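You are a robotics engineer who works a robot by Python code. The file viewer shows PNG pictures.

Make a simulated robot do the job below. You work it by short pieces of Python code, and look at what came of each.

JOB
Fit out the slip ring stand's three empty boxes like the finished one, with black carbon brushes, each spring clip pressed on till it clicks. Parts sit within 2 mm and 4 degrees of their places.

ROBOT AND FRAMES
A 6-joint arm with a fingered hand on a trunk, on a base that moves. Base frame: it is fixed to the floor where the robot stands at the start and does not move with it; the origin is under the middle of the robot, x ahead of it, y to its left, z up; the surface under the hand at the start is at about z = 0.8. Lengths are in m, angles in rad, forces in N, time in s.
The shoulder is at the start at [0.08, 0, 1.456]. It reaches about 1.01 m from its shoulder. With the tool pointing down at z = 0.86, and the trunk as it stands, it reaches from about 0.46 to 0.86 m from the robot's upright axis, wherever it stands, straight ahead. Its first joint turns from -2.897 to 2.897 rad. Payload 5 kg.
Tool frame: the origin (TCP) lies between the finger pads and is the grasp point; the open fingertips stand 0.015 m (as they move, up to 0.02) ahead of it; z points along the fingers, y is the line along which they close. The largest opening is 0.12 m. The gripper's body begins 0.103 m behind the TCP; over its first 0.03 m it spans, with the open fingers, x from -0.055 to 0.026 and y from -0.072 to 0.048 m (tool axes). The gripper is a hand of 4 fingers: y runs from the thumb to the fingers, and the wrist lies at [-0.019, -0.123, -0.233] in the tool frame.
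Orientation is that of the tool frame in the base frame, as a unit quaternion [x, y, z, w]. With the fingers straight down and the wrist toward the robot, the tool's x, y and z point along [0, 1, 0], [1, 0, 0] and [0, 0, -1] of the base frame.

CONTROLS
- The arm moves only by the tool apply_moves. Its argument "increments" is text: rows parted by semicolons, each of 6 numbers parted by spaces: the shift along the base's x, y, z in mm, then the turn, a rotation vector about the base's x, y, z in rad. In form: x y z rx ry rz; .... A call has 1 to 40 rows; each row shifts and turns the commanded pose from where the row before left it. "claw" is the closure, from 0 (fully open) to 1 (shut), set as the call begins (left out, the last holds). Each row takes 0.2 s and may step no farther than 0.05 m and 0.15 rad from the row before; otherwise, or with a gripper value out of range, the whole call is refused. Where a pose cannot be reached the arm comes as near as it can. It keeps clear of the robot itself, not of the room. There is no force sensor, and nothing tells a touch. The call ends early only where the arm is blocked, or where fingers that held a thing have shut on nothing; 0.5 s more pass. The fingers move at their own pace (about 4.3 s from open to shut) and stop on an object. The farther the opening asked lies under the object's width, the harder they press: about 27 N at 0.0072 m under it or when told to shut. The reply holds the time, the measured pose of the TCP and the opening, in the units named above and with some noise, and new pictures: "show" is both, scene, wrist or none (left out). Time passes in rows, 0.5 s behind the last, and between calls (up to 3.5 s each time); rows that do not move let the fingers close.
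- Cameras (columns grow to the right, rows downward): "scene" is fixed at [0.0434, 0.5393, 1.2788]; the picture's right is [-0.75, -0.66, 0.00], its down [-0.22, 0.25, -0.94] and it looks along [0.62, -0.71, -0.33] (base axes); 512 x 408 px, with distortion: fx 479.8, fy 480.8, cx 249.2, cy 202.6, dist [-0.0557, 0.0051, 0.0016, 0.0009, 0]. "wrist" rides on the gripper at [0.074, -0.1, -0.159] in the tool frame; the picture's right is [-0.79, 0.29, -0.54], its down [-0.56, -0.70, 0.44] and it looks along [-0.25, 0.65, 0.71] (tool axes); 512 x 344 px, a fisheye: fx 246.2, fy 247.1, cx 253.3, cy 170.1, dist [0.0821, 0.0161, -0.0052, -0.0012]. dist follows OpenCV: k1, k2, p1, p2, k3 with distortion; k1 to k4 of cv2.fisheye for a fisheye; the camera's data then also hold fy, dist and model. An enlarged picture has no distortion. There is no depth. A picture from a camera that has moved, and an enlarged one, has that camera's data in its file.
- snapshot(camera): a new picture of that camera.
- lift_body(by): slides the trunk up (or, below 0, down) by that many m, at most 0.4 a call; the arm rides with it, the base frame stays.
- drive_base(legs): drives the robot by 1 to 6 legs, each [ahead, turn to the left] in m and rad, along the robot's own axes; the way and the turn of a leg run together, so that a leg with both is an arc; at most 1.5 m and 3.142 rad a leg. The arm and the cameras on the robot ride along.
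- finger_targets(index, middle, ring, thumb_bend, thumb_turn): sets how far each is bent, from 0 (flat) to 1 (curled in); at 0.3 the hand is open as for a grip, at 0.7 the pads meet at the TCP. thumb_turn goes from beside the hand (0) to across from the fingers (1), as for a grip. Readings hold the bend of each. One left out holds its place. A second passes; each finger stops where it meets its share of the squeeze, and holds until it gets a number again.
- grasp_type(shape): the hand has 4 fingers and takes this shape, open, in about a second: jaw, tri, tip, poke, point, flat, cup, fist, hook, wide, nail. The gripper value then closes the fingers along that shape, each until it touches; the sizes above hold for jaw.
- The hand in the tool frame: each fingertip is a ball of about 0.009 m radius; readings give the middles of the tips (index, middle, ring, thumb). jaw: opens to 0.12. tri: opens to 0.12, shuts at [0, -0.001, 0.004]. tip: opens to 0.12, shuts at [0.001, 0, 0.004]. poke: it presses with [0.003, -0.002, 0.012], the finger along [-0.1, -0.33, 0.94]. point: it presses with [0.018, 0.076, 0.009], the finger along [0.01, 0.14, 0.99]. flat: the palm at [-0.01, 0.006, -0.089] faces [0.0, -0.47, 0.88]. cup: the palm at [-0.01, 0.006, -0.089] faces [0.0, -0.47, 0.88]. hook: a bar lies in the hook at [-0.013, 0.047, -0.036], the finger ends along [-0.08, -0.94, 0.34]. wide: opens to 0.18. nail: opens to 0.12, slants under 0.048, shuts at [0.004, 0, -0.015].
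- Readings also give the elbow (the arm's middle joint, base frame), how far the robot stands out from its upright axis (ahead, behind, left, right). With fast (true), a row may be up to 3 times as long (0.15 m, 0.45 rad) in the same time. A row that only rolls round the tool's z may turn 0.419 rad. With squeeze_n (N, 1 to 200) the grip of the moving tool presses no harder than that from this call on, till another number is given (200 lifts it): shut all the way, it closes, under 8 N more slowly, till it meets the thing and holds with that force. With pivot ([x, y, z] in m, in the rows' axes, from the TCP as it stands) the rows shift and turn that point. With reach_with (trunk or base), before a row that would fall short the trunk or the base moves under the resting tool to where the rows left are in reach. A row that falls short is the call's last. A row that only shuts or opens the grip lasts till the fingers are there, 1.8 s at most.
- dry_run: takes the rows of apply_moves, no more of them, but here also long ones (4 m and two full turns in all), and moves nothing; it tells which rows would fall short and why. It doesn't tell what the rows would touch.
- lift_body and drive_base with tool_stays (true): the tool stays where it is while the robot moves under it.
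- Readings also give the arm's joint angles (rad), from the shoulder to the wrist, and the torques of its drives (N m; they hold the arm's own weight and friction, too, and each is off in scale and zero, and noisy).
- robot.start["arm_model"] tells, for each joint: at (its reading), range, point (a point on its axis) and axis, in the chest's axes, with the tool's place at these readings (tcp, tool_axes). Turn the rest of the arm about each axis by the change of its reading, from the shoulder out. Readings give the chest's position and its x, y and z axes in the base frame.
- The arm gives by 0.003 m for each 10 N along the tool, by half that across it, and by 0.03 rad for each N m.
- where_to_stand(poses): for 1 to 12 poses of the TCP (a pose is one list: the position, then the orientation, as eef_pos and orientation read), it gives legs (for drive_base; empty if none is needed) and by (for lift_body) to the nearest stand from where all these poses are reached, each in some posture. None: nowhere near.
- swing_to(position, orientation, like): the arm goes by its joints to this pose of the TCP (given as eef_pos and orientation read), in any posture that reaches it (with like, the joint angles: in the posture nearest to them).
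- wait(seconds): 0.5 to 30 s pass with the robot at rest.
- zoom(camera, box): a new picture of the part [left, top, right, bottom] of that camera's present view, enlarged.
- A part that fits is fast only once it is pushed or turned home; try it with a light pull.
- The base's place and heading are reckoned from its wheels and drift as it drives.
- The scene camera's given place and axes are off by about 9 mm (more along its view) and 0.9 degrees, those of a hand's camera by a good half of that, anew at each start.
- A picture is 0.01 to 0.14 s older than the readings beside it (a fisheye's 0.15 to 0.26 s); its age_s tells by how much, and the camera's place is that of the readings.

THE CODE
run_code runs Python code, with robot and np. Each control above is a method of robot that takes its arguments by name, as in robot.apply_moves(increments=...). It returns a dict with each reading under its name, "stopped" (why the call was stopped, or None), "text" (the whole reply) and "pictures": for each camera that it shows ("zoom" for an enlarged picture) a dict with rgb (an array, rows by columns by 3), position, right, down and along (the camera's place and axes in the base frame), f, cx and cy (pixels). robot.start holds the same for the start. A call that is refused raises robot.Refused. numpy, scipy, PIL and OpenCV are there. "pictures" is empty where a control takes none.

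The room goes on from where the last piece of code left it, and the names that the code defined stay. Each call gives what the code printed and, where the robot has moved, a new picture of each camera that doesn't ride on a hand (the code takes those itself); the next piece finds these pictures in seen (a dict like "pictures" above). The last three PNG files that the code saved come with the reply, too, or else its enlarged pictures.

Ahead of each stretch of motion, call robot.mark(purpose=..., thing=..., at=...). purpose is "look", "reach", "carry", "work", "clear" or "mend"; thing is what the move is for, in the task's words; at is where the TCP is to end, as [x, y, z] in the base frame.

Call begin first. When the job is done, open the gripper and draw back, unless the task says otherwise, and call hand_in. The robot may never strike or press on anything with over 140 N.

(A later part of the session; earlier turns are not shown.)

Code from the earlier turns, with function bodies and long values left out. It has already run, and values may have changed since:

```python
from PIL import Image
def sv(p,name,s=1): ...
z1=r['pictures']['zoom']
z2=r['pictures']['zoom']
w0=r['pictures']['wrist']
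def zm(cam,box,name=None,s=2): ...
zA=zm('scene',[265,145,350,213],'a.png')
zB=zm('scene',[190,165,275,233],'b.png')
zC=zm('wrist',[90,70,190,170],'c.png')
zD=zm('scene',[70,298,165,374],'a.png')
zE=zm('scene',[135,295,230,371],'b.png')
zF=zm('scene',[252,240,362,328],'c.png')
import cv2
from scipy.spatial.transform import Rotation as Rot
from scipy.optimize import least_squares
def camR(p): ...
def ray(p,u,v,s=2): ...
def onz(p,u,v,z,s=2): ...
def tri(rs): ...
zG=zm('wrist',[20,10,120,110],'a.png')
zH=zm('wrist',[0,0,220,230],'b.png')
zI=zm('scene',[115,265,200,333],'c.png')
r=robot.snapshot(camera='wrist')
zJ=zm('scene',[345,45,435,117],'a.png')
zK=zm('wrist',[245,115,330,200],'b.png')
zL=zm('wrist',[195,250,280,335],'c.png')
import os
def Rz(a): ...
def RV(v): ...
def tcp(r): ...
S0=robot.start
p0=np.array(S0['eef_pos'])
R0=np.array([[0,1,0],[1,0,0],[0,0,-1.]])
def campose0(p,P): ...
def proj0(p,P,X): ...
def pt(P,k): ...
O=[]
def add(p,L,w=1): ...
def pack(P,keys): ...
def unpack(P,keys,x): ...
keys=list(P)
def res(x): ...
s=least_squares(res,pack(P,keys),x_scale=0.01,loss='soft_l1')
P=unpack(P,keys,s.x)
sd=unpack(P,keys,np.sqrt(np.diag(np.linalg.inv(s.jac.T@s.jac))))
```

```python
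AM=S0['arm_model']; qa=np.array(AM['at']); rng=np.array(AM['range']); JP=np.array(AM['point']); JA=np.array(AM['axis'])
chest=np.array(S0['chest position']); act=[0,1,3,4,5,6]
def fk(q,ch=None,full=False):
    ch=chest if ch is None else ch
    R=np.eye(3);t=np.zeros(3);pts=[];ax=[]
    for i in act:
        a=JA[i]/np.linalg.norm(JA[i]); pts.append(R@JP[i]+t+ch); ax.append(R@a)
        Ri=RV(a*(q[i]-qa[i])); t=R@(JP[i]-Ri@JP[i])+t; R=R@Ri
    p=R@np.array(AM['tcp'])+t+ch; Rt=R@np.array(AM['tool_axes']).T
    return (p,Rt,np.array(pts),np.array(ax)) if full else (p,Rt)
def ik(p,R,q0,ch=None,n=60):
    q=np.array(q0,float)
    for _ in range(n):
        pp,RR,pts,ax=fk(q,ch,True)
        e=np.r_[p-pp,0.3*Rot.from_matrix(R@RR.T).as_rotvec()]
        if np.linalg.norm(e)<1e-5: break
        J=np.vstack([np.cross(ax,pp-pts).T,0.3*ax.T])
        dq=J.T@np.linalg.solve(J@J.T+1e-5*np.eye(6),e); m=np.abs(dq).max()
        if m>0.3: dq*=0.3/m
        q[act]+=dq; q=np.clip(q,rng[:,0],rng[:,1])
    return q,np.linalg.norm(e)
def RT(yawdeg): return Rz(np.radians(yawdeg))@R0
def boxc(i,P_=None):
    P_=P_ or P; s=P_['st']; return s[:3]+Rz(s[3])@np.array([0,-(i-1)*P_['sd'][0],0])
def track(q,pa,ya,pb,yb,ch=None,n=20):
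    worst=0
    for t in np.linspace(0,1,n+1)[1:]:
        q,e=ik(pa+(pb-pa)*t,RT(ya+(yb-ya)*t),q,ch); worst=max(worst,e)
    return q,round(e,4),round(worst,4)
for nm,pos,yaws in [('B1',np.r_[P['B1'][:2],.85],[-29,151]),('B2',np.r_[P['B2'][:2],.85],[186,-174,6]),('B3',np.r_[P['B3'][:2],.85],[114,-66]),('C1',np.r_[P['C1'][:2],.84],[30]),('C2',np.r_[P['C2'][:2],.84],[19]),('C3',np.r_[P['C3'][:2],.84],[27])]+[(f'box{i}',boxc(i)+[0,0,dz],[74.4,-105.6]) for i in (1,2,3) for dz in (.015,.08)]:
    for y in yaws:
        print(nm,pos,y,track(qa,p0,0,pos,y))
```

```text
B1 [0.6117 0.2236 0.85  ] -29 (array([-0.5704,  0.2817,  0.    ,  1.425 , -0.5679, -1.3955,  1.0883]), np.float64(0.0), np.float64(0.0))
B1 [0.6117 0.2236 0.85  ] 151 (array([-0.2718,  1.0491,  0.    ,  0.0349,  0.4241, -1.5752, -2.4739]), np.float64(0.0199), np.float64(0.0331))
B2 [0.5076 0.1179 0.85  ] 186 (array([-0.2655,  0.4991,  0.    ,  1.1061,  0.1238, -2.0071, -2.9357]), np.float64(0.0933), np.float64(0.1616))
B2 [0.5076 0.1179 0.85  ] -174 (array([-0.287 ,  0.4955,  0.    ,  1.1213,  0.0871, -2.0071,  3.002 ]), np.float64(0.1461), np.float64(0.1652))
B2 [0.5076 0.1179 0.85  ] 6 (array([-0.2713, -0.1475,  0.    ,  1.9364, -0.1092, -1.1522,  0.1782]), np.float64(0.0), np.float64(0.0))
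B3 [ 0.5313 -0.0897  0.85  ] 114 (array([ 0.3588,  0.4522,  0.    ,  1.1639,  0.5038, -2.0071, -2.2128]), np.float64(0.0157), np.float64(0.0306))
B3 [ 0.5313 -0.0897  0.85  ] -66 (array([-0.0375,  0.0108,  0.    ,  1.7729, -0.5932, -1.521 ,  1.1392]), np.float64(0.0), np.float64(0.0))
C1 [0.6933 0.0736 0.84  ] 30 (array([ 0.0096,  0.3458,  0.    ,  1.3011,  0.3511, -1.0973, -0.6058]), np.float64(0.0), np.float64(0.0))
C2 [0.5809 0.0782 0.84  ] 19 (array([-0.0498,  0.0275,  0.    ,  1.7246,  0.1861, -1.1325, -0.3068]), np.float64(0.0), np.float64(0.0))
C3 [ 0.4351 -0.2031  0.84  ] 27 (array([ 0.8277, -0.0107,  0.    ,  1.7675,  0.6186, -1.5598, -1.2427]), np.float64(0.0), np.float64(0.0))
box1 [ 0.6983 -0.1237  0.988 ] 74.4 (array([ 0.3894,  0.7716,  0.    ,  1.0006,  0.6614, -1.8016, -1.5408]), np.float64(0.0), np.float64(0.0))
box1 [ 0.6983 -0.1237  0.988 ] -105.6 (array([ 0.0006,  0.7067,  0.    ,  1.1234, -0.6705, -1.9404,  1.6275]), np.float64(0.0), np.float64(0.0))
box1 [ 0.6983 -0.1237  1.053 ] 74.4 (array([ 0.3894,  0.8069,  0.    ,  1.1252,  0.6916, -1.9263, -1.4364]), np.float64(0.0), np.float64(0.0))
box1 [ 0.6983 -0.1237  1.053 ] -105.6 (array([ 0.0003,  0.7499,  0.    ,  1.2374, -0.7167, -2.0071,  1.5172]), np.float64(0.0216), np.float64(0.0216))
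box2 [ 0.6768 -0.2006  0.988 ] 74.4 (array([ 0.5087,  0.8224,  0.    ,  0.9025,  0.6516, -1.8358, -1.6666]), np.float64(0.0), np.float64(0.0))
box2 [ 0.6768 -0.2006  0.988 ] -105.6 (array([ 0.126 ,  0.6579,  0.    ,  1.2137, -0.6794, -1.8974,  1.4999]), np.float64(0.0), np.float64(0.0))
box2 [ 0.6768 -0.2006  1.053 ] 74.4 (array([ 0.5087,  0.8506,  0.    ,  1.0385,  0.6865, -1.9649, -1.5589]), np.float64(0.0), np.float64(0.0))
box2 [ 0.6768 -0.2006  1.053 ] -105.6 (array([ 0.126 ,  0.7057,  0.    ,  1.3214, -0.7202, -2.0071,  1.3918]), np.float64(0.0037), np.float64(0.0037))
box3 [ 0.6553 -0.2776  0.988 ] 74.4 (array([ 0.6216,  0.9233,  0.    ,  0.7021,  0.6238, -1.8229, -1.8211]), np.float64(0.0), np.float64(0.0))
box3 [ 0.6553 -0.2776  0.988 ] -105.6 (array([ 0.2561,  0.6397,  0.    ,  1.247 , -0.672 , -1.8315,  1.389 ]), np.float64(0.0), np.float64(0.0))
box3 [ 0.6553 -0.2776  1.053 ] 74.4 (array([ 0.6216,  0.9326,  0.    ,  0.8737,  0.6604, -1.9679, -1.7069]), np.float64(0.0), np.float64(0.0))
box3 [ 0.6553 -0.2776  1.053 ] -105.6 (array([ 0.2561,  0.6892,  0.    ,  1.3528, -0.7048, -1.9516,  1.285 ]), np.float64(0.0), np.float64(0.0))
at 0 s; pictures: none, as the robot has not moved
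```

```python
lib=r'''
from scipy.ndimage import map_coordinates, gaussian_filter
import itertools
mm=1e-3
def prims(P,name):
    L=[]
    def bx(x0,x1,y0,y1,z0,z1,r=0.0006,use=1): L.append(('b',((x0+x1)/2,(y0+y1)/2,(z0+z1)/2),(abs(x1-x0)/2,abs(y1-y0)/2,abs(z1-z0)/2),r,use))
    def cy(x,y,R,z0,z1,use=1): L.append(('c',(x,y,(z0+z1)/2),(R,R,(z1-z0)/2),0,use))
    if name[0]=='S':
        _,px,ph,Lx,Wy,H=P['sd']; ix,iy,sl,tx,ty,th,pr=P['se']
        bx(-Lx,Lx,iy,Wy,-H,0);bx(-Lx,Lx,-Wy,-iy,-H,0);bx(ix,Lx,-iy,iy,-H,0);bx(-Lx,-ix,sl,iy,-H,0);bx(-Lx,-ix,-iy,-sl,-H,0)
        bx(Lx,tx,-ty,ty,-th,0);bx(-tx,-Lx,-ty,ty,-th,0)
        cy(px,0,pr,0,ph-0.0018,2);cy(-px,0,pr,0,ph-0.0018,2)
        cy(px,0,pr*.8,0,ph,0);cy(-px,0,pr*.8,0,ph,0)
        bx(Lx,0.07,-0.012,0.012,-0.026,-0.012,use=0)
    elif name[0]=='B':
        a,b,h=P['bd']; rl,rw,r0,r1=P['be']
        bx(-a,a,-b,b,0,h,0.0003,3); bx(a,a+rl,-rw,rw,r0,r1,0.0005)
    elif name[0]=='C':
        a,b,h=P['cd']; th,tr,ka,kb,kh=P['ce']; px=P['sd'][1]
        bx(-a,a,-b,b,h-th,h,0.0005); bx(-ka,ka,-kb,kb,h,h+kh,0.0016); cy(px,0,tr,0,h-th);cy(-px,0,tr,0,h-th); cy(0,0,0.005,0.011,h-th,0)
    return L
def objpose(P,name):
    if name[0]=='S':
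        i=int(name[1]); return boxc(i,P),Rz(P['st'][3])
    s=P[name]
    if len(s)==3: return np.array([s[0],s[1],P['zt'][0]]),Rz(s[2])
    return s[:3],RV([s[3],s[4],0])@Rz(s[5])
def campose(p,P):
    if '_R' not in p: p['_R']=camR(p)
    R=p['_R']; o=p['position']
    if p['cam']=='scene': d=P['ds']
    else:
        d=P['dw']; k='n%d'%p['stn']
        if k in P:
            n=P[k]; t=STN[p['stn']]['p']; dR=RV(n[3:]); o=t+dR@(o-t)+n[:3]; R=dR@R
    return o+R@d[:3],R@RV(d[3:])
def proj(p,P,X,cp=None):
    o,R=cp or campose(p,P); c=(np.atleast_2d(X)-o)@R
    return c[:,:2]/c[:,2:]*p['f']+np.array([p['cx'],p['cy']])
def hits(X,o,pr):
    t,c,h,r,use=pr; c=np.array(c);h=np.array(h); D=o-X; D/=np.linalg.norm(D,axis=1)[:,None]; A=X-c
    with np.errstate(all='ignore'):
        t1=(-h-A)/D;t2=(h-A)/D; lo=np.minimum(t1,t2);hi=np.maximum(t1,t2)
        if t=='b': a=lo.max(1);b=hi.min(1)
        else:
            qa_=(D[:,:2]**2).sum(1);qb=(A[:,:2]*D[:,:2]).sum(1);qc=(A[:,:2]**2).sum(1)-h[0]**2; s=np.sqrt(qb*qb-qa_*qc)
            a=np.maximum((-qb-s)/qa_,lo[:,2]);b=np.minimum((-qb+s)/qa_,hi[:,2])
        return (b>np.maximum(a,0))
def inside(X,pr):
    t,c,h,r,use=pr; A=np.abs(X-np.array(c))/np.array(h)
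    return (A.max(1)<1) if t=='b' else ((A[:,2]<1)&((A[:,:2]**2).sum(1)<1))
def handballs(stn):
    s=STN[stn]; B=[]
    for i,t in enumerate(np.array(s['tips'])):
        if i==3: path=[t,np.array([t[0],0.55*t[1]-0.032,-0.05]),np.array([0.003,-0.045,-0.115])]; rr=[.012,.015,.022]
        elif t[2]>-0.015: path=[t,np.array([t[0],0.5*t[1]+0.034,-0.04]),np.array([t[0],0.04,-0.1])]; rr=[.0105,.013,.015]
        else: path=[t,np.array([t[0],0.02,-0.04]),np.array([t[0],0.04,-0.1])]; rr=[.0105,.013,.015]
        for j in (0,1):
            for u in np.linspace(0,1,8): B.append((s['p']+s['R']@(path[j]*(1-u)+path[j+1]*u),rr[j]*(1-u)+rr[j+1]*u))
    return B
def samples(p,P,name,others,step=5):
    cp=campose(p,P); t,R=objpose(P,name); ol=R.T@(cp[0]-t); L=prims(P,name); sc=p['f']/max(((t-cp[0])@cp[1])[2],0.02)
    I=[];A=[];OF=[];T=[];OUT=[];W=[];E1=[];E2=[]; E=np.eye(3)
    for i,(ty,c,h,r,use) in enumerate(L):
        if not use: continue
        c=np.array(c);h=np.array(h)
        if ty=='b':
            for ax in range(3):
                j,k=[a for a in range(3) if a!=ax]
                for sj,sk in itertools.product((-1,1),(-1,1)):
                    if use==3 and ax==0 and sk==-1: continue
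                    n1=E[j]*sj;n2=E[k]*sk; e=c+(n1+n2)*h; v=ol-e; v/=np.linalg.norm(v); f1=v@n1;f2=v@n2
                    if f1<=0 and f2<=0: continue
                    if f1>0 and f2>0:
                        if min(f1*2*h[k],f2*2*h[j])*sc<3: continue
                        m=(n1+n2)/2**.5; w=0.5
                    else:
                        m=np.cross(E[ax],v);m/=np.linalg.norm(m); m*=np.sign(m@(n1+n2)); w=1
                    ln=2*(h[ax]-r-1.5/sc); n=int(ln*sc*np.sqrt(1-v[ax]**2)/step)
                    n=min(n,14)
                    for u in (np.arange(n)+.5)/max(n,1)*2-1:
                        I.append(i);A.append(n1+n2+E[ax]*u*ln/2/h[ax]);OF.append(r*(m-n1-n2));T.append(E[ax]);OUT.append((n1+n2)*2e-5);W.append(w);E1.append((n1-n2)*2e-4);E2.append((n2-n1)*2e-4)
        else:
            d=(ol-c)[:2]; ph=np.arctan2(d[1],d[0]); al=np.arccos(min(h[0]/np.linalg.norm(d),1)); v=(ol-c)/np.linalg.norm(ol-c)
            for a in (ph-al,ph+al):
                n=min(int(2*h[2]*sc*np.sqrt(1-v[2]**2)/step*1.3),10); nn=np.array([np.cos(a),np.sin(a),0])
                for u in (np.arange(n)+.5)/max(n,1)*1.7-.85:
                    I.append(i);A.append(nn+E[2]*u);OF.append(np.zeros(3));T.append(E[2]);OUT.append(nn*5e-5);W.append(1);E1.append(nn*1e-4);E2.append(nn*1e-4)
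            n=min(int(2*al*h[0]*sc/step),12)
            for a in ph+al*.9*((np.arange(n)+.5)/max(n,1)*2-1):
                nn=np.array([np.cos(a),np.sin(a),0]); I.append(i);A.append(nn-E[2]);OF.append(np.zeros(3));T.append(np.cross(E[2],nn));OUT.append(nn*5e-5+E[2]*5e-4);W.append(1 if use==1 else .4);E1.append(nn*1e-4+E[2]*1e-4);E2.append(nn*1e-4+E[2]*1e-4)
    if not I: return None
    I=np.array(I);A=np.array(A);OF=np.array(OF);T=np.array(T);W=np.array(W,float)
    C=np.array([l[1] for l in L]);H=np.array([l[2] for l in L]); Xs=C[I]+A*H[I]; ok=np.ones(len(I),bool)
    for pr in L: ok&=~inside(Xs+np.array(E1),pr)&~inside(Xs+np.array(E2),pr)
    Xw=(Xs+np.array(OUT))@R.T+t
    for nm in set(others)|{name}:
        t2,R2=objpose(P,nm); Xl=(Xw-t2)@R2; o2=(cp[0]-t2)@R2
        for pr in prims(P,nm):
            if nm!=name: pr=(pr[0],pr[1],np.array(pr[2])+[4e-4,4e-4,1e-4],pr[3],pr[4])
            ok&=~hits(Xl,o2,pr)
    D=cp[0]-Xw; D/=np.linalg.norm(D,axis=1)[:,None]
    for b,r in handballs(p['stn']):
        s=np.maximum(((b-Xw)*D).sum(1),0); ok&=np.linalg.norm(Xw+D*s[:,None]-b,axis=1)>r
    X=(Xs+OF)@R.T+t; uv=proj(p,P,X,cp); tg=proj(p,P,X+T@R.T*1e-4,cp)-uv; tg/=np.linalg.norm(tg,axis=1)[:,None]
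    hh,ww=p['rgb'].shape[:2]; ok&=(uv[:,0]>4)&(uv[:,0]<ww-5)&(uv[:,1]>4)&(uv[:,1]<hh-5)&(((X-cp[0])@cp[1])[:,2]>0.02)
    for poly in p.get('mask',[]):
        pl=(np.array(poly,np.float32)/2)
        ok&=np.array([cv2.pointPolygonTest(pl,(float(a),float(b)),False)<0 for a,b in uv])
    if ok.sum()<1: return None
    return dict(p=p,name=name,I=I[ok],A=A[ok],OF=OF[ok],W=W[ok],uv=uv[ok],tg=tg[ok],n=np.c_[-tg[ok,1],tg[ok,0]])
def find(S,rad):
    p=S['p']
    if '_f' not in p: p['_f']=gaussian_filter(p['rgb'].astype(np.float32),(.5,.5,0))
    ds=np.arange(-rad-1,rad+1.01,.25); pr=0
    for k in (-2,-1,0,1,2):
        q=S['uv'][:,None]+S['n'][:,None]*ds[None,:,None]+S['tg'][:,None]*k
        pr=pr+cv2.remap(p['_f'],q[...,0].astype(np.float32),q[...,1].astype(np.float32),cv2.INTER_CUBIC,borderMode=cv2.BORDER_REPLICATE)/5
    g=np.linalg.norm(pr[:,4:]-pr[:,:-4],axis=2); d=ds[2:-2]
    pk=np.zeros_like(g,bool); pk[:,1:-1]=(g[:,1:-1]>=g[:,:-2])&(g[:,1:-1]>g[:,2:])
    sc=np.where(pk&(g>4),np.sqrt(g)*np.exp(-.5*(d/(rad*.7))**2),0); j=sc.argmax(1); r=np.arange(len(j)); ok=sc[r,j]>0; j=np.clip(j,1,len(d)-2)
    a,b,c=g[r,j-1],g[r,j],g[r,j+1]; off=d[j]+.25*np.clip(.5*(a-c)/np.minimum(a-2*b+c,-1e-6),-1,1)
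    S['fd']=S['uv']+S['n']*off[:,None]; S['W']=S['W']*np.minimum(1,b/12)
    for k in ('I','A','OF','W','uv','tg','n','fd'): S[k]=S[k][ok]
    return S
PRI={'ds':(np.zeros(6),np.array([.005,.005,.008,.009,.009,.009])),'dw':(np.zeros(6),np.array([.003,.003,.004,.005,.005,.005]))}
NSIG=np.array([.0003,.0003,.0003,.0015,.0015,.0015])
PTS=[]
def fit(P,views,keys,rads=(5,3,2),extra=None,verb=True,sig=1.2):
    P=dict(P)
    for rad in rads:
        SS=[]
        for p,names in views:
            for nm in names:
                if nm[0]=='-': continue
                S=samples(p,P,nm,[n.lstrip('-') for n in names])
                if S is not None:
                    S=find(S,rad)
                    if len(S['I']): SS.append(S)
        def edge(Q):
            r=[];cc={};oc={}
            for S in SS:
                p=S['p'];nm=S['name']; ck=(p['cam'],p['stn'] if p['cam']=='wrist' else 0)
                if ck not in cc: cc[ck]=campose(p,Q)
                if nm not in oc:
                    L=prims(Q,nm); oc[nm]=(np.array([l[1] for l in L]),np.array([l[2] for l in L]))+objpose(Q,nm)
                C,H,t,R=oc[nm]; X=(C[S['I']]+S['A']*H[S['I']]+S['OF'])@R.T+t
                r.append(((proj(p,Q,X,cc[ck])-S['fd'])*S['n']).sum(1))
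            return r
        Wt=np.concatenate([S['W'] for S in SS]); c=max(.6,rad/4)
        def res(x):
            Q=unpack(P,keys,x); e=np.concatenate(edge(Q)); e=np.sign(e)*c*np.sqrt(np.log1p((e/c)**2))
            r=[e*Wt/sig]
            for k in keys:
                if k in PRI: r.append((Q[k]-PRI[k][0])/PRI[k][1])
                elif k[0]=='n': r.append(Q[k]/NSIG)
                else: r.append((Q[k]-P[k])/0.2)
            if 'ds' in keys or 'dw' in keys:
                for p,fn,uv,s in PTS: r.append((proj(p,Q,fn(Q))[0]-uv)/s)
            if extra: r.append(extra(Q))
            return np.concatenate(r)
        s=least_squares(res,pack(P,keys),method='lm',x_scale='jac',max_nfev=12*(len(pack(P,keys))+1),ftol=1e-5)
        P=unpack(P,keys,s.x)
    if verb:
        sd=unpack(P,keys,np.sqrt(np.diag(np.linalg.inv(s.jac.T@s.jac))))
        for k in keys: print(k,np.round(P[k]*1000,2),'+-',np.round(sd[k]*1000,2))
        print('; '.join('%s%d %s n%d %.2f'%(S['p']['cam'][0],S['p']['stn'],S['name'],len(e),np.median(np.abs(e))) for S,e in zip(SS,edge(P))))
    return P
def overlay(p,P,names,fn,s=2):
    im=np.array(Image.fromarray(p['rgb']).resize((p['rgb'].shape[1]*s,p['rgb'].shape[0]*s),Image.LANCZOS))
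    for nm in names:
        if nm[0]=='-': continue
        S=samples(p,P,nm,[n.lstrip('-') for n in names])
        if S is None: continue
        for u in S['uv']: cv2.circle(im,tuple(int(round(v)) for v in ((u+.5)*s-.5)*16),20,(0,255,0) if nm[0]=='S' else (0,255,255),-1,cv2.LINE_AA,4)
    st=STN[p['stn']]; cp=campose(p,P)
    for t in st['tips']:
        X=st['p']+st['R']@np.array(t); u=proj(p,P,X)[0]
        if np.abs(u).max()<3000: cv2.drawMarker(im,tuple(int(v) for v in (u+.5)*s),(255,0,255),cv2.MARKER_CROSS,12,1)
    Image.fromarray(im).save(fn)
def station(r):
    p,R=tcp(r); STN.append(dict(p=p,R=R,tips=r['fingertips'],r={k:v for k,v in r.items() if k!='pictures'})); P['n%d'%(len(STN)-1)]=np.zeros(6); return len(STN)-1
def rawpix(cam,X):
    b=robot.snapshot(camera=cam)['pictures'][cam]; b['cam']=cam;b['stn']=len(STN)-1; o,R=campose(b,P); c=(np.atleast_2d(X)-o)@R
    K=np.array([[b['f'],0,b['cx']],[0,b['fy'],b['cy']],[0,0,1.]])
    if cam=='wrist': uv=cv2.fisheye.projectPoints(c[None],np.zeros(3),np.zeros(3),K,np.array(b['dist'],float))[0][0]
    else: uv=cv2.projectPoints(c,np.zeros(3),np.zeros(3),K,np.array(b['dist'],float))[0][:,0]
    return uv,b
def look(cam,X,rad=0.04,name=None):
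    X=np.array(X,float); uv,b=rawpix(cam,X); o,R=campose(b,P); hh,ww=b['rgb'].shape[:2]
    h=max(43,b['f']*rad/np.linalg.norm(X-o)); h=min(h,hh/2-1); u=np.clip(uv[0],[h,h],[ww-h,hh-h])
    p=robot.zoom(camera=cam,box=[int(u[0]-h),int(u[1]-h),int(u[0]+h),int(u[1]+h)])['pictures']['zoom']; p['cam']=cam;p['stn']=len(STN)-1
    if name: sv(p,name,2)
    return p
'''
open('lib.py','w').write(lib); exec(lib)
STN=[]; station(S0)
for p in (z1,z2,zA,zB,zD,zE,zF,zI,zJ,zC,zG,zH,zK,zL): p['stn']=0
P['se']=np.array([.017,.011,.004,.037,.010,.006,.003]); P['be']=np.array([.004,.003,.010,.049]); P['ce']=np.array([.004,.007,.015,.007,.012])
b4=boxc(4); P['Bf']=np.r_[b4+[0,0,-0.040],0,0,P['st'][3]+np.pi]; P['Cf']=np.r_[b4,0,0,P['st'][3]]
overlay(zA,P,['S3','S4','Bf','Cf'],'a.png'); overlay(zC,P,['S2','S3','S4','Bf','Cf'],'b.png'); overlay(zE,P,['C1','C2','B2'],'c.png')
```

```text
at 0 s; pictures: a.png, b.png, c.png
```

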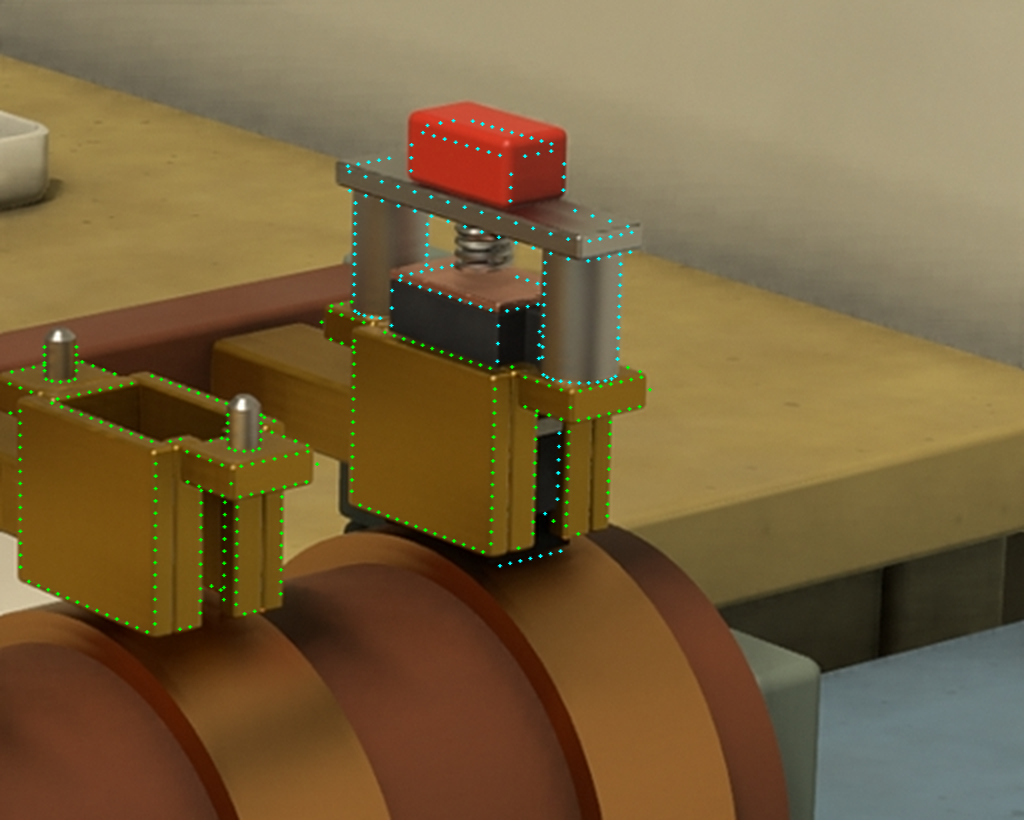

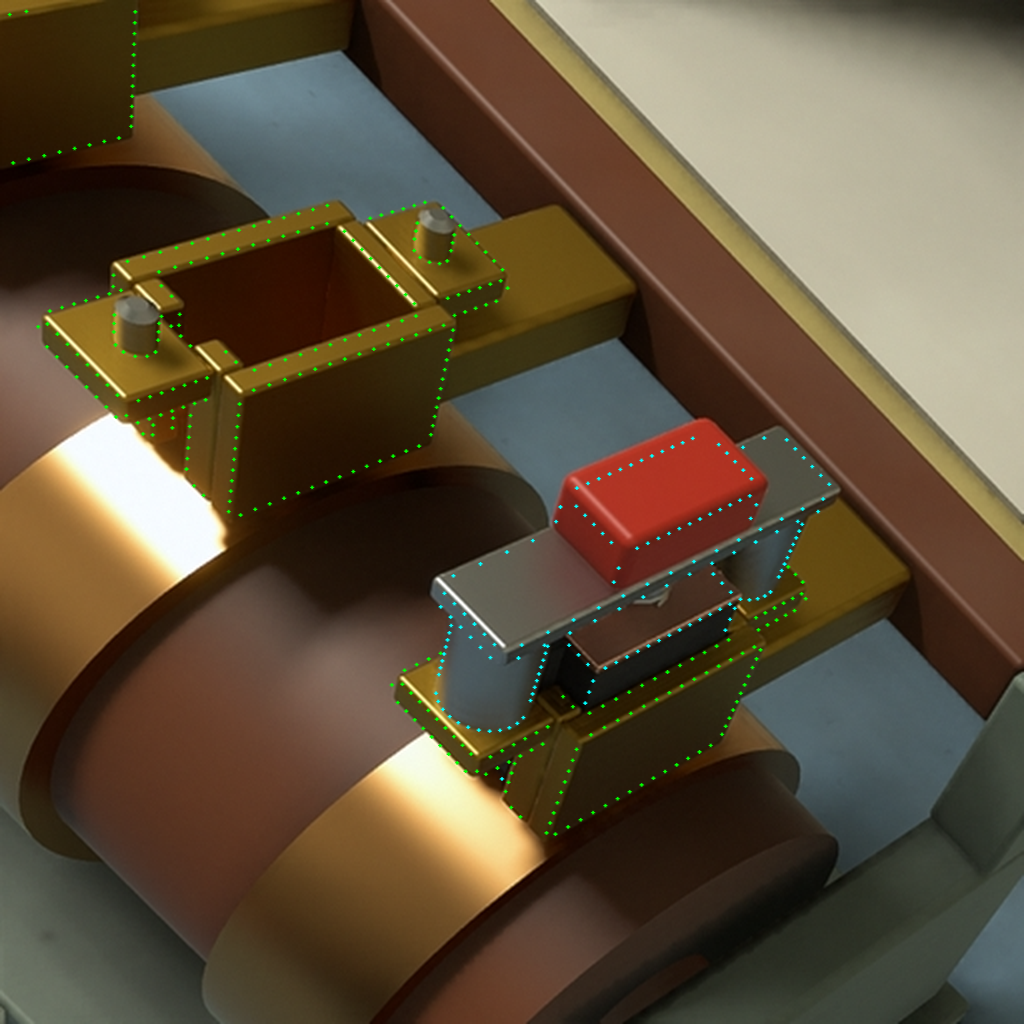

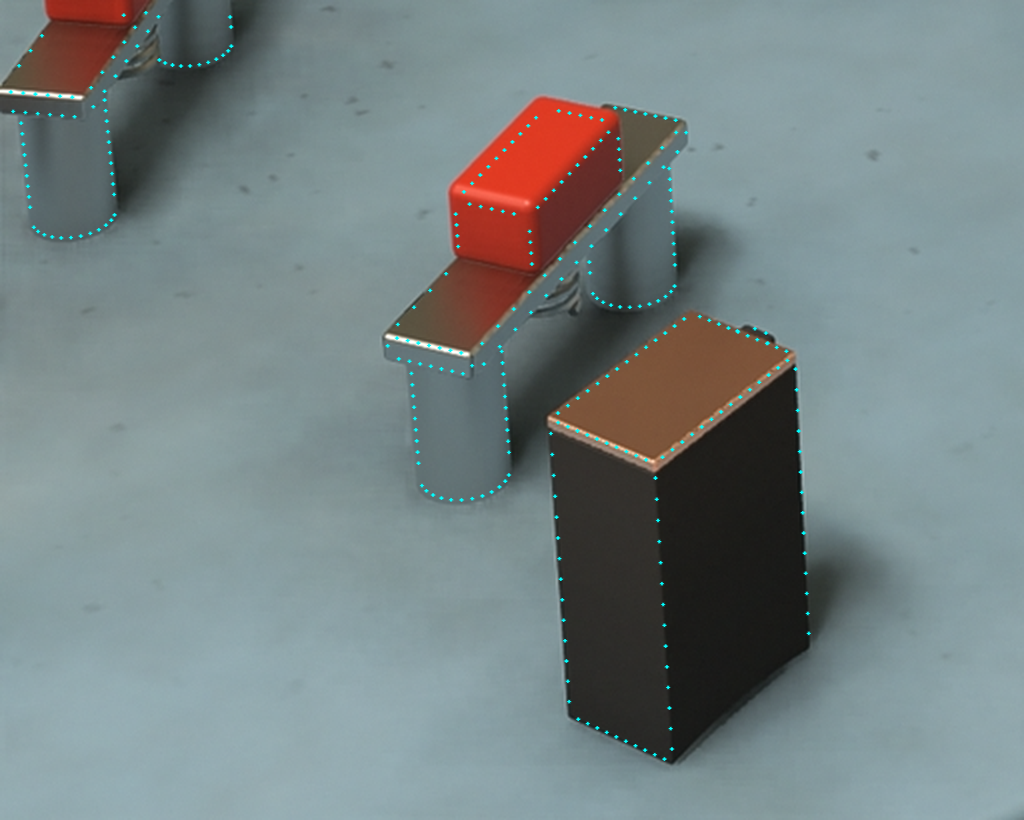

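```python
lib=lib.replace("ix,iy,sl,tx,ty,th,pr=P['se']","ix,iy,sl,tx,ty,th,pr,Lf,ixf=P['se']").replace("bx(-Lx,Lx,iy,Wy,-H,0);bx(-Lx,Lx,-Wy,-iy,-H,0);bx(ix,Lx,-iy,iy,-H,0);bx(-Lx,-ix,sl,iy,-H,0);bx(-Lx,-ix,-iy,-sl,-H,0)","bx(-Lf,Lx,iy,Wy,-H,0);bx(-Lf,Lx,-Wy,-iy,-H,0);bx(ix,Lx,-iy,iy,-H,0);bx(-Lf,-ixf,sl,iy,-H,0);bx(-Lf,-ixf,-iy,-sl,-H,0)").replace("bx(-tx,-Lx,","bx(-tx,-Lf,")
exec(lib)
P['se']=np.array([.017,.011,.004,.0365,.010,.006,.003,.0213,.017]); P['ce']=np.array([.004,.0072,.015,.0075,.014])
def tipfn(stn,i):
    def fn(Q):
        s=STN[stn]; n=Q['n%d'%stn]; return s['p']+n[:3]+RV(n[3:])@s['R']@np.array(s['tips'][i])
    return fn
PTS[:]=[(zJ,tipfn(0,3),np.array([841,683])/2-.25,2),(zJ,tipfn(0,0),np.array([187,642])/2-.25,2),(zK,tipfn(0,0),np.array([245,545])/2,5),(zK,tipfn(0,1),np.array([443,692])/2,5)]
V0=[(zA,['S3','S4','Bf','Cf']),(zB,['S1','S2','S3']),(zD,['B1','B4','C1']),(zE,['C1','C2','B2']),(zF,['B3','C3']),(zI,['C1','C2','-B2']),(zC,['S2','S3','S4','Bf','Cf']),(zG,['S1','S2','S3','C1']),(zH,['C1','B3','C3'])]
import time;t=time.time()
GK=['ds','dw','n0','zt','st','sd','se','bd','be','cd','ce','B1','B2','B3','B4','C1','C2','C3','Bf','Cf']
P=fit(P,V0,GK,rads=(3,2)); print(time.time()-t)
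overlay(zB,P,['S1','S2','S3'],'a.png'); overlay(zC,P,['S2','S3','S4','Bf','Cf'],'b.png')
zM=zm('scene',[100,80,300,240],'c.png'); zM['cam']='scene'; zM['stn']=0
print(P['Bf'][:3]-boxc(4),P['Cf'][:3]-boxc(4))
```

```text
ds [ 5.    3.65 -2.65 -1.6   5.81 17.13] +- [3.75 1.54 5.27 0.92 2.98 1.22]
dw [-0.37 -1.15  1.29 -2.53 -1.17  1.16] +- [0.86 0.74 1.25 2.36 2.46 2.5 ]
n0 [ 0.02  0.01  0.01  0.05  0.19 -0.25] +- [0.3  0.3  0.3  1.44 1.41 1.46]
zt [799.74] +- [1.85]
st [ 698.52 -123.21  973.   -270.79] +- [1.57 1.94 1.1  3.17]
sd [ 80.07  28.05 -34.18  21.23  15.18  35.87] +- [  0.39   0.15 200.     0.17   0.09   0.19]
se [15.12 10.45  3.65 36.91  9.38  6.85  2.88 21.24 16.61] +- [0.52 0.1  0.09 0.2  0.08 0.11 0.28 0.15 0.17]
bd [15.97  9.85 51.56] +- [0.09 0.08 0.29]
be [ 3.99  2.93 10.78 49.36] +- [0.11 0.39 0.6  0.36]
cd [35.71  7.86 29.01] +- [0.2  0.08 0.17]
ce [ 4.84  7.43 14.84  7.83 13.9 ] +- [0.13 0.05 0.12 0.07 0.12]
B1 [ 611.79  224.55 1067.61] +- [ 2.33  3.48 10.26]
B2 [  507.65   118.4  -1458.88] +- [1.96 2.96 8.42]
B3 [ 531.36  -89.32 3540.94] +- [ 1.41  2.03 15.33]
B4 [  677.07   166.06 -1848.68] +- [ 2.26  3.24 10.21]
C1 [  693.45    74.42 -1036.34] +- [2.05 2.83 3.72]
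C2 [  580.93    79.   -1243.22] +- [1.88 2.79 3.83]
C3 [  434.97  -203.33 -1097.58] +- [1.17 1.58 4.9 ]
Bf [ 634.32 -355.88  932.19  -25.8     1.13 2875.14] +- [ 1.41  1.57  1.3  23.64 20.57 15.66]
Cf [ 634.28 -354.65  973.16   -4.23   -2.4  -270.73] +- [1.02 1.   1.1  4.08 3.07 3.85]
s0 S3 n193 0.27; s0 S4 n123 0.28; s0 Bf n31 0.30; s0 Cf n125 0.21; s0 S1 n190 0.28; s0 S2 n194 0.25; s0 S3 n66 0.23; s0 B1 n86 0.22; s0 B4 n97 0.16; s0 C1 n66 0.11; s0 C1 n72 0.15; s0 C2 n143 0.18; s0 B2 n102 0.15; s0 B3 n97 0.16; s0 C3 n83 0.22; s0 C1 n143 0.19; s0 C2 n121 0.27; w0 S2 n22 0.29; w0 S3 n199 0.26; w0 S4 n118 0.39; w0 Bf n26 0.22; w0 Cf n125 0.22; w0 S1 n134 0.21; w0 S2 n142 0.18; w0 S3 n86 0.19; w0 C1 n36 0.08; w0 C1 n42 0.12; w0 B3 n30 0.12; w0 C3 n42 0.25
3.5922162532806396
[ 0.0001 -0.0012 -0.0408] [0.     0.     0.0002]
at 0 s; pictures: a.png, b.png, c.png
```

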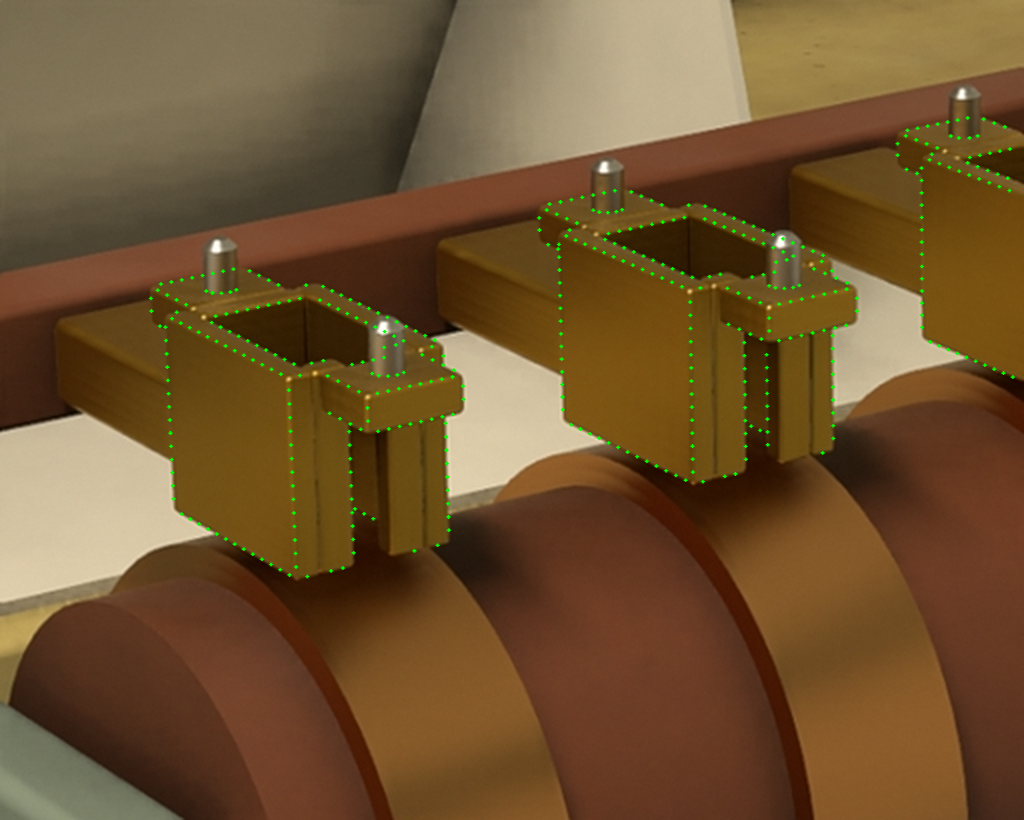

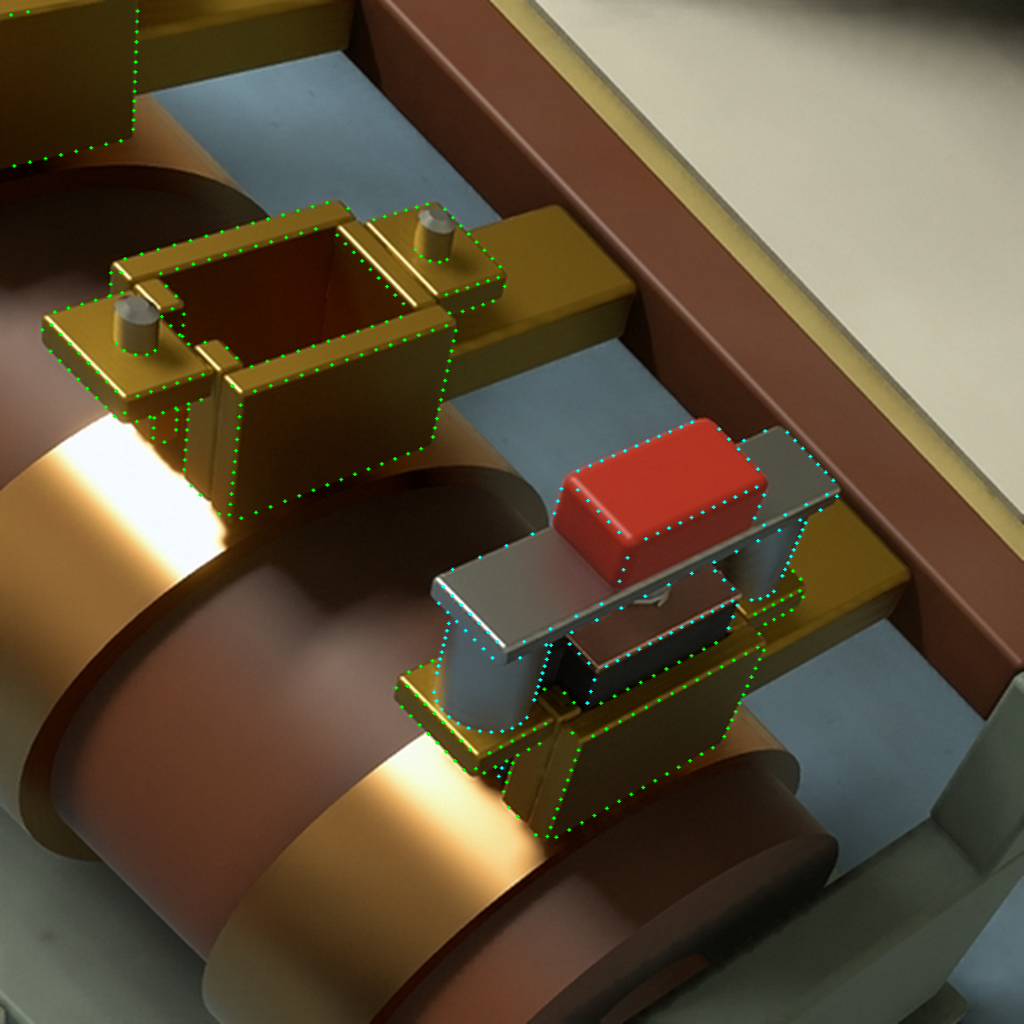

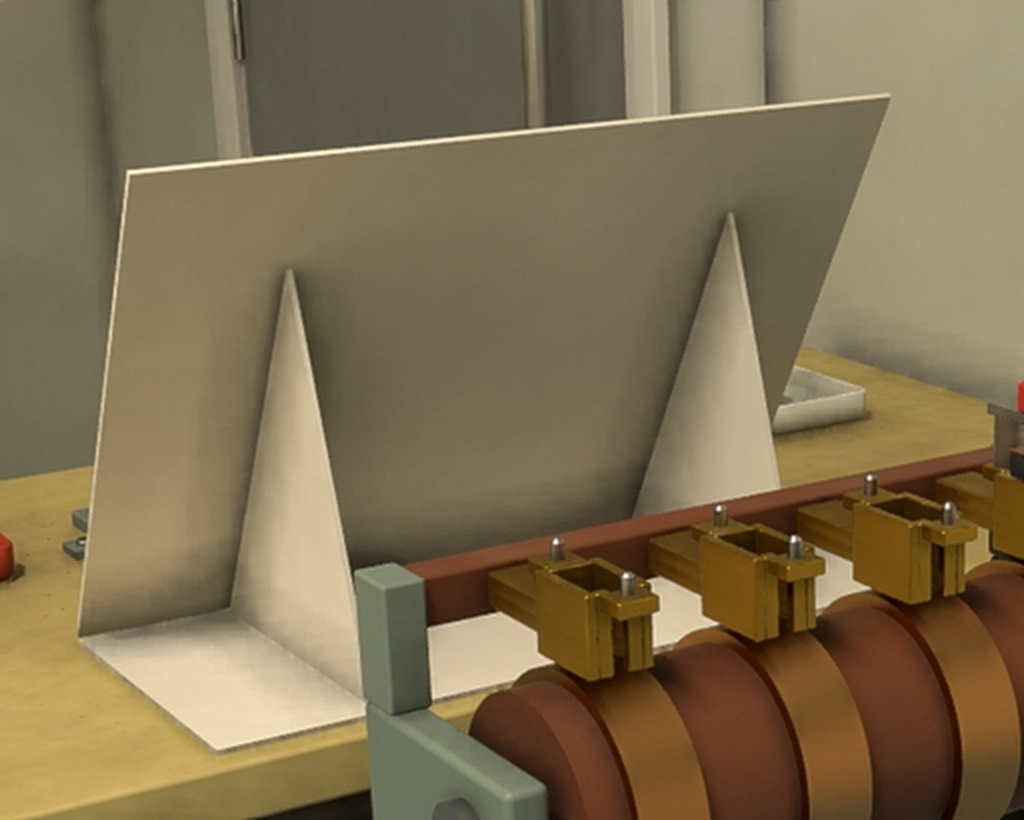

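```python
P['sd']=np.array([.080,.028,.0092,.0212,.0152,.036]); P['se']=np.array([.0167,.0106,.0037,.037,.0095,.007,.003,.0212,.0167])
PRI['sd']=(P['sd'].copy(),np.array([1,1,.05,1,1,1])*mm); PRI['se']=(P['se'].copy(),np.ones(9)*.3*mm)
for k in ('bd','be','cd','ce'): PRI[k]=(P[k].copy(),np.ones(len(P[k]))*mm)
P=fit(P,V0,GK,rads=(2,1.5))
def rayP(p,u,v,s=2):
    o,R=campose(p,P); u=(u+.5)/s-.5; v=(v+.5)/s-.5
    if p.get('model')=='fisheye':
        K=np.array([[p['f'],0,p['cx']],[0,p['fy'],p['cy']],[0,0,1.]]); x=cv2.fisheye.undistortPoints(np.array([[[u,v]]],float),K,np.array(p['dist'],float))[0,0]
    else: x=[(u-p['cx'])/p['f'],(v-p['cy'])/p['f']]
    d=R@np.r_[x,1]; return o,d/np.linalg.norm(d)
w0['cam']='wrist';w0['stn']=0
print('board corner',tri([rayP(zM,890,96),rayP(w0,607,132)]))
def rows_from(poses,start):
    p,R=start; out=[]
    for p2,R2 in poses:
        out.append(np.r_[(p2-p)*1000,Rot.from_matrix(R2@R.T).as_rotvec()]); p,R=p2,R2
    return np.array(out)
def txt(rows): return '; '.join('%.3f %.3f %.3f %.5f %.5f %.5f'%tuple(r) for r in rows)
y3=np.degrees(P['B3'][2])-90-180; ys=np.degrees(P['st'][3])
W=[(np.r_[P['B3'][:2],.90],RT(y3)),(np.r_[P['B3'][:2],.848],RT(y3)),(np.r_[P['B3'][:2],1.0],RT(y3-10)),(boxc(3)+[0,0,.075],RT(ys-90)),(boxc(3)+[0,0,.015],RT(ys-90)),(boxc(2)+[0,0,.075],RT(ys-90)),(np.r_[P['B2'][:2],.848],RT(6)),(np.r_[P['B1'][:2],.848],RT(-29)),(boxc(1)+[0,0,.075],RT(ys+90)),(boxc(2)+[0,0,.08],RT(ys+90)),(boxc(3)+[0,0,.08],RT(ys+90))]
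print(robot.dry_run(increments=txt(rows_from(W,(p0,R0))))['text'])
```

```text
ds [ 4.67  3.89 -4.35 -1.7   5.64 17.17] +- [3.63 1.31 3.84 0.89 2.97 1.21]
dw [-0.38 -1.14  0.99 -2.46 -1.08  1.24] +- [0.85 0.73 1.11 2.34 2.41 2.5 ]
n0 [ 0.02  0.    0.01  0.05  0.17 -0.24] +- [0.3  0.3  0.3  1.44 1.41 1.46]
zt [799.21] +- [1.38]
st [ 698.84 -122.66  972.76 -270.93] +- [1.43 1.52 0.9  3.15]
sd [80.19 28.07  9.2  21.28 15.21 35.94] +- [0.28 0.11 0.05 0.14 0.07 0.14]
se [16.52 10.49  3.59 36.97  9.38  6.91  3.   21.2  16.65] +- [0.23 0.09 0.07 0.14 0.07 0.1  0.05 0.11 0.13]
bd [16.    9.87 51.65] +- [0.07 0.08 0.22]
be [ 3.99  2.96 10.75 49.44] +- [0.1  0.35 0.47 0.3 ]
cd [35.74  7.84 29.09] +- [0.16 0.07 0.14]
ce [ 4.9   7.45 14.83  7.84 13.91] +- [0.13 0.04 0.11 0.06 0.11]
B1 [ 611.98  225.63 1067.87] +- [ 2.31  2.54 10.34]
B2 [  507.66   119.3  -1458.76] +- [1.96 2.19 8.42]
B3 [ 531.43  -88.74 3541.7 ] +- [ 1.4   1.56 14.91]
B4 [  677.38   167.06 -1848.51] +- [ 2.2   2.38 10.17]
C1 [  693.79    75.27 -1036.52] +- [1.96 2.11 3.71]
C2 [  581.06    79.85 -1243.72] +- [1.87 2.07 3.79]
C3 [  434.86  -202.95 -1097.9 ] +- [1.14 1.31 4.83]
Bf [ 634.06 -355.86  931.9   -28.27   12.29 2879.11] +- [ 1.12  1.45  1.03 22.04 14.12 16.44]
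Cf [ 634.48 -354.45  972.89   -4.37   -2.14 -270.52] +- [0.91 0.92 0.9  4.03 3.02 3.83]
s0 S3 n211 0.28; s0 S4 n134 0.30; s0 Bf n35 0.29; s0 Cf n116 0.18; s0 S1 n220 0.29; s0 S2 n218 0.33; s0 S3 n76 0.27; s0 B1 n86 0.21; s0 B4 n97 0.14; s0 C1 n66 0.13; s0 C1 n71 0.17; s0 C2 n136 0.17; s0 B2 n102 0.16; s0 B3 n84 0.15; s0 C3 n83 0.21; s0 C1 n133 0.19; s0 C2 n120 0.26; w0 S2 n22 0.28; w0 S3 n215 0.24; w0 S4 n111 0.23; w0 Bf n27 0.27; w0 Cf n126 0.27; w0 S1 n141 0.22; w0 S2 n149 0.19; w0 S3 n91 0.20; w0 C1 n36 0.10; w0 C1 n39 0.12; w0 B3 n30 0.12; w0 C3 n43 0.25
board corner (array([ 0.8431, -0.5052,  1.1151]), [0.0007, 0.0007])
every row is in reach
fingertips at the last pose, as now bent (base frame): [[0.666, -0.21, 1.049], [0.688, -0.215, 1.048], [0.709, -0.221, 1.053], [0.637, -0.344, 1.051]]
at 0 s; pictures: scene
```

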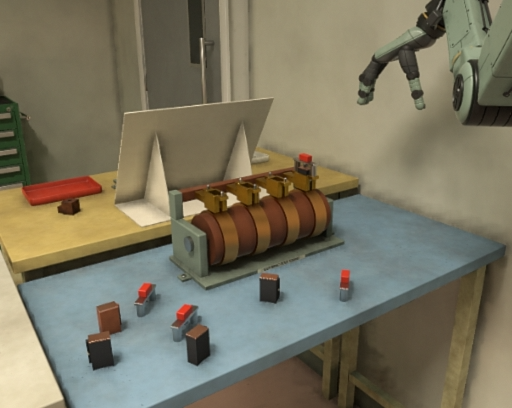

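```python
from math import comb
CMD=[p0.copy(),R0.copy()]
def bez(pts,t):
    n=len(pts)-1; return sum(comb(n,i)*(1-t)**(n-i)*t**i*np.array(p) for i,p in enumerate(pts))
def plan(p,R,via=(),v=0.04,w=0.13,rot=(0,1),start=None,nmin=2):
    pa,Ra=start or CMD; pts=[pa]+list(via)+[p]; rv=Rot.from_matrix(R@Ra.T).as_rotvec()
    T=np.linspace(0,1,401); X=np.array([bez(pts,t) for t in T]); u=np.clip((T-rot[0])/(rot[1]-rot[0]),0,1); u=u*u*(3-2*u) if (rot!=(0,1) or len(via)) else u
    c=np.r_[0,np.cumsum(np.maximum(np.linalg.norm(np.diff(X,axis=0),axis=1)/v,np.diff(u)*np.linalg.norm(rv)/w)+1e-9)]
    n=nmin
    while True:
        k=np.arange(n); wt=np.minimum(1,np.minimum(k+.7,n-k-.3)/2.6)
        if (wt/wt.sum()*c[-1]).max()<=1: break
        n+=1
    ts=np.interp(np.cumsum(wt)/wt.sum()*c[-1],c,T)
    return [(bez(pts,t),RV(rv*np.interp(t,T,u))@Ra) for t in ts]
def report(r):
    p,R=tcp(r); print('t',r['t'],'stopped',r['stopped'],'pos',p,'err mm',np.round((p-CMD[0])*1000,2),'rot mrad',np.round(Rot.from_matrix(R@CMD[1].T).as_rotvec()*1000,1),'width',r['width'])
    print(' tips',r['fingertips'],'bend',r['bend']); print(' q',r['joint angles'],'tq',r['joint torques'],'chest',r['chest position'])
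def go(poses,**kw):
    global last
    rows=rows_from(poses,CMD); r=robot.apply_moves(increments=txt(rows),**kw); CMD[0],CMD[1]=poses[-1][0].copy(),poses[-1][1].copy()
    print(len(rows),'rows'); report(r); station(r); last=r
    if r['stopped']: print(r['text'])
    return r
Rg=RT(y3); pg=np.r_[P['B3'][:2],.885]+Rg@np.array([.003,0,0])
robot.mark(purpose='reach',thing='black carbon brush',at=[float(pg[0]),float(pg[1]),0.848])
r=robot.grasp_type(shape='tri'); report(r)
pl=plan(pg,Rg,via=[np.array([0.49,-0.27,1.12]),pg+[0,0,.14]],v=.045)
r=go(pl,claw=0.65,show='wrist'); sv(r['pictures']['wrist'],'a.png',2)
```

```text
t 0.9 stopped None pos [ 0.5064 -0.5043  1.1297] err mm [-0.1  0.   0. ] rot mrad [-1.4  1.4 -1.4] width 0.1182
 tips [[0.0113, 0.0679, 0.0035], [-0.0105, 0.0693, 0.0053], [-0.0333, -0.0094, -0.063], [-0.0004, -0.07, 0.0023]] bend [0.31, 0.3, 0.94, 0.3, 0.97]
 q [1.045, 0.768, 0.0, 1.447, 0.565, -1.812, -0.792] tq [-3.79, 27.89, 3.19, 11.44, 0.96, 0.99, -0.02] chest [0.0003, 0.0001, 1.4555]
15 rows
t 4.4 stopped None pos [ 0.5348 -0.0885  0.886 ] err mm [ 0.61 -0.93  1.  ] rot mrad [0.  0.  0.6] width 0.0442
 tips [[0.011, 0.0304, 0.0049], [-0.012, 0.03, 0.0037], [-0.0329, -0.0075, -0.0654], [0.0001, -0.0325, 0.0024]] bend [0.56, 0.56, 0.95, 0.55, 1.0]
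 q [-0.045, 0.037, 0.0, 1.848, -0.6, -1.62, 1.101] tq [-3.99, 13.1, 3.01, 12.73, -1.21, 0.92, -0.09] chest [0.0004, 0.0005, 1.4555]
at 4 s; pictures: scene, a.png
```

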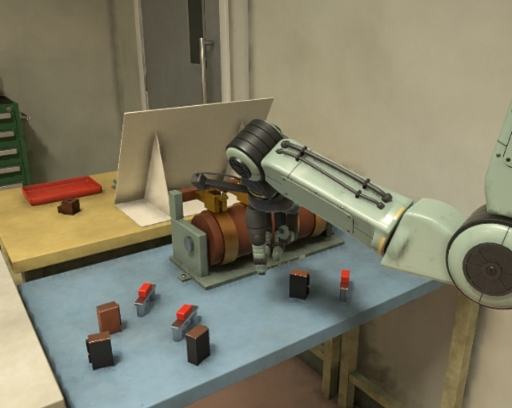

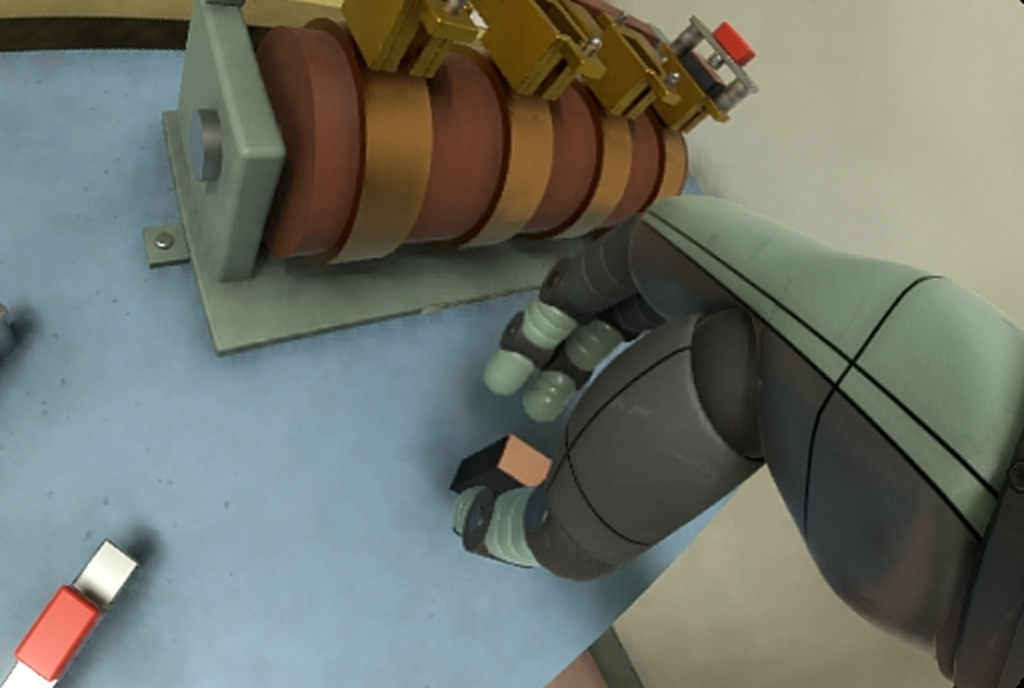

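```python
a1=zm('scene',[240,225,360,321],'a.png'); a1['cam']='scene';a1['stn']=1
a2=zm('wrist',[205,165,305,265],'b.png'); a2['cam']='wrist';a2['stn']=1
overlay(a1,P,['B3','C3'],'a.png');overlay(a2,P,['B3'],'b.png')
a3=zm('scene',[70,260,230,388]); a3['cam']='scene';a3['stn']=1; overlay(a3,P,['B1','B2','B4','C1','C2'],'c.png')
```

```text
at 5 s; pictures: a.png, b.png, c.png
```

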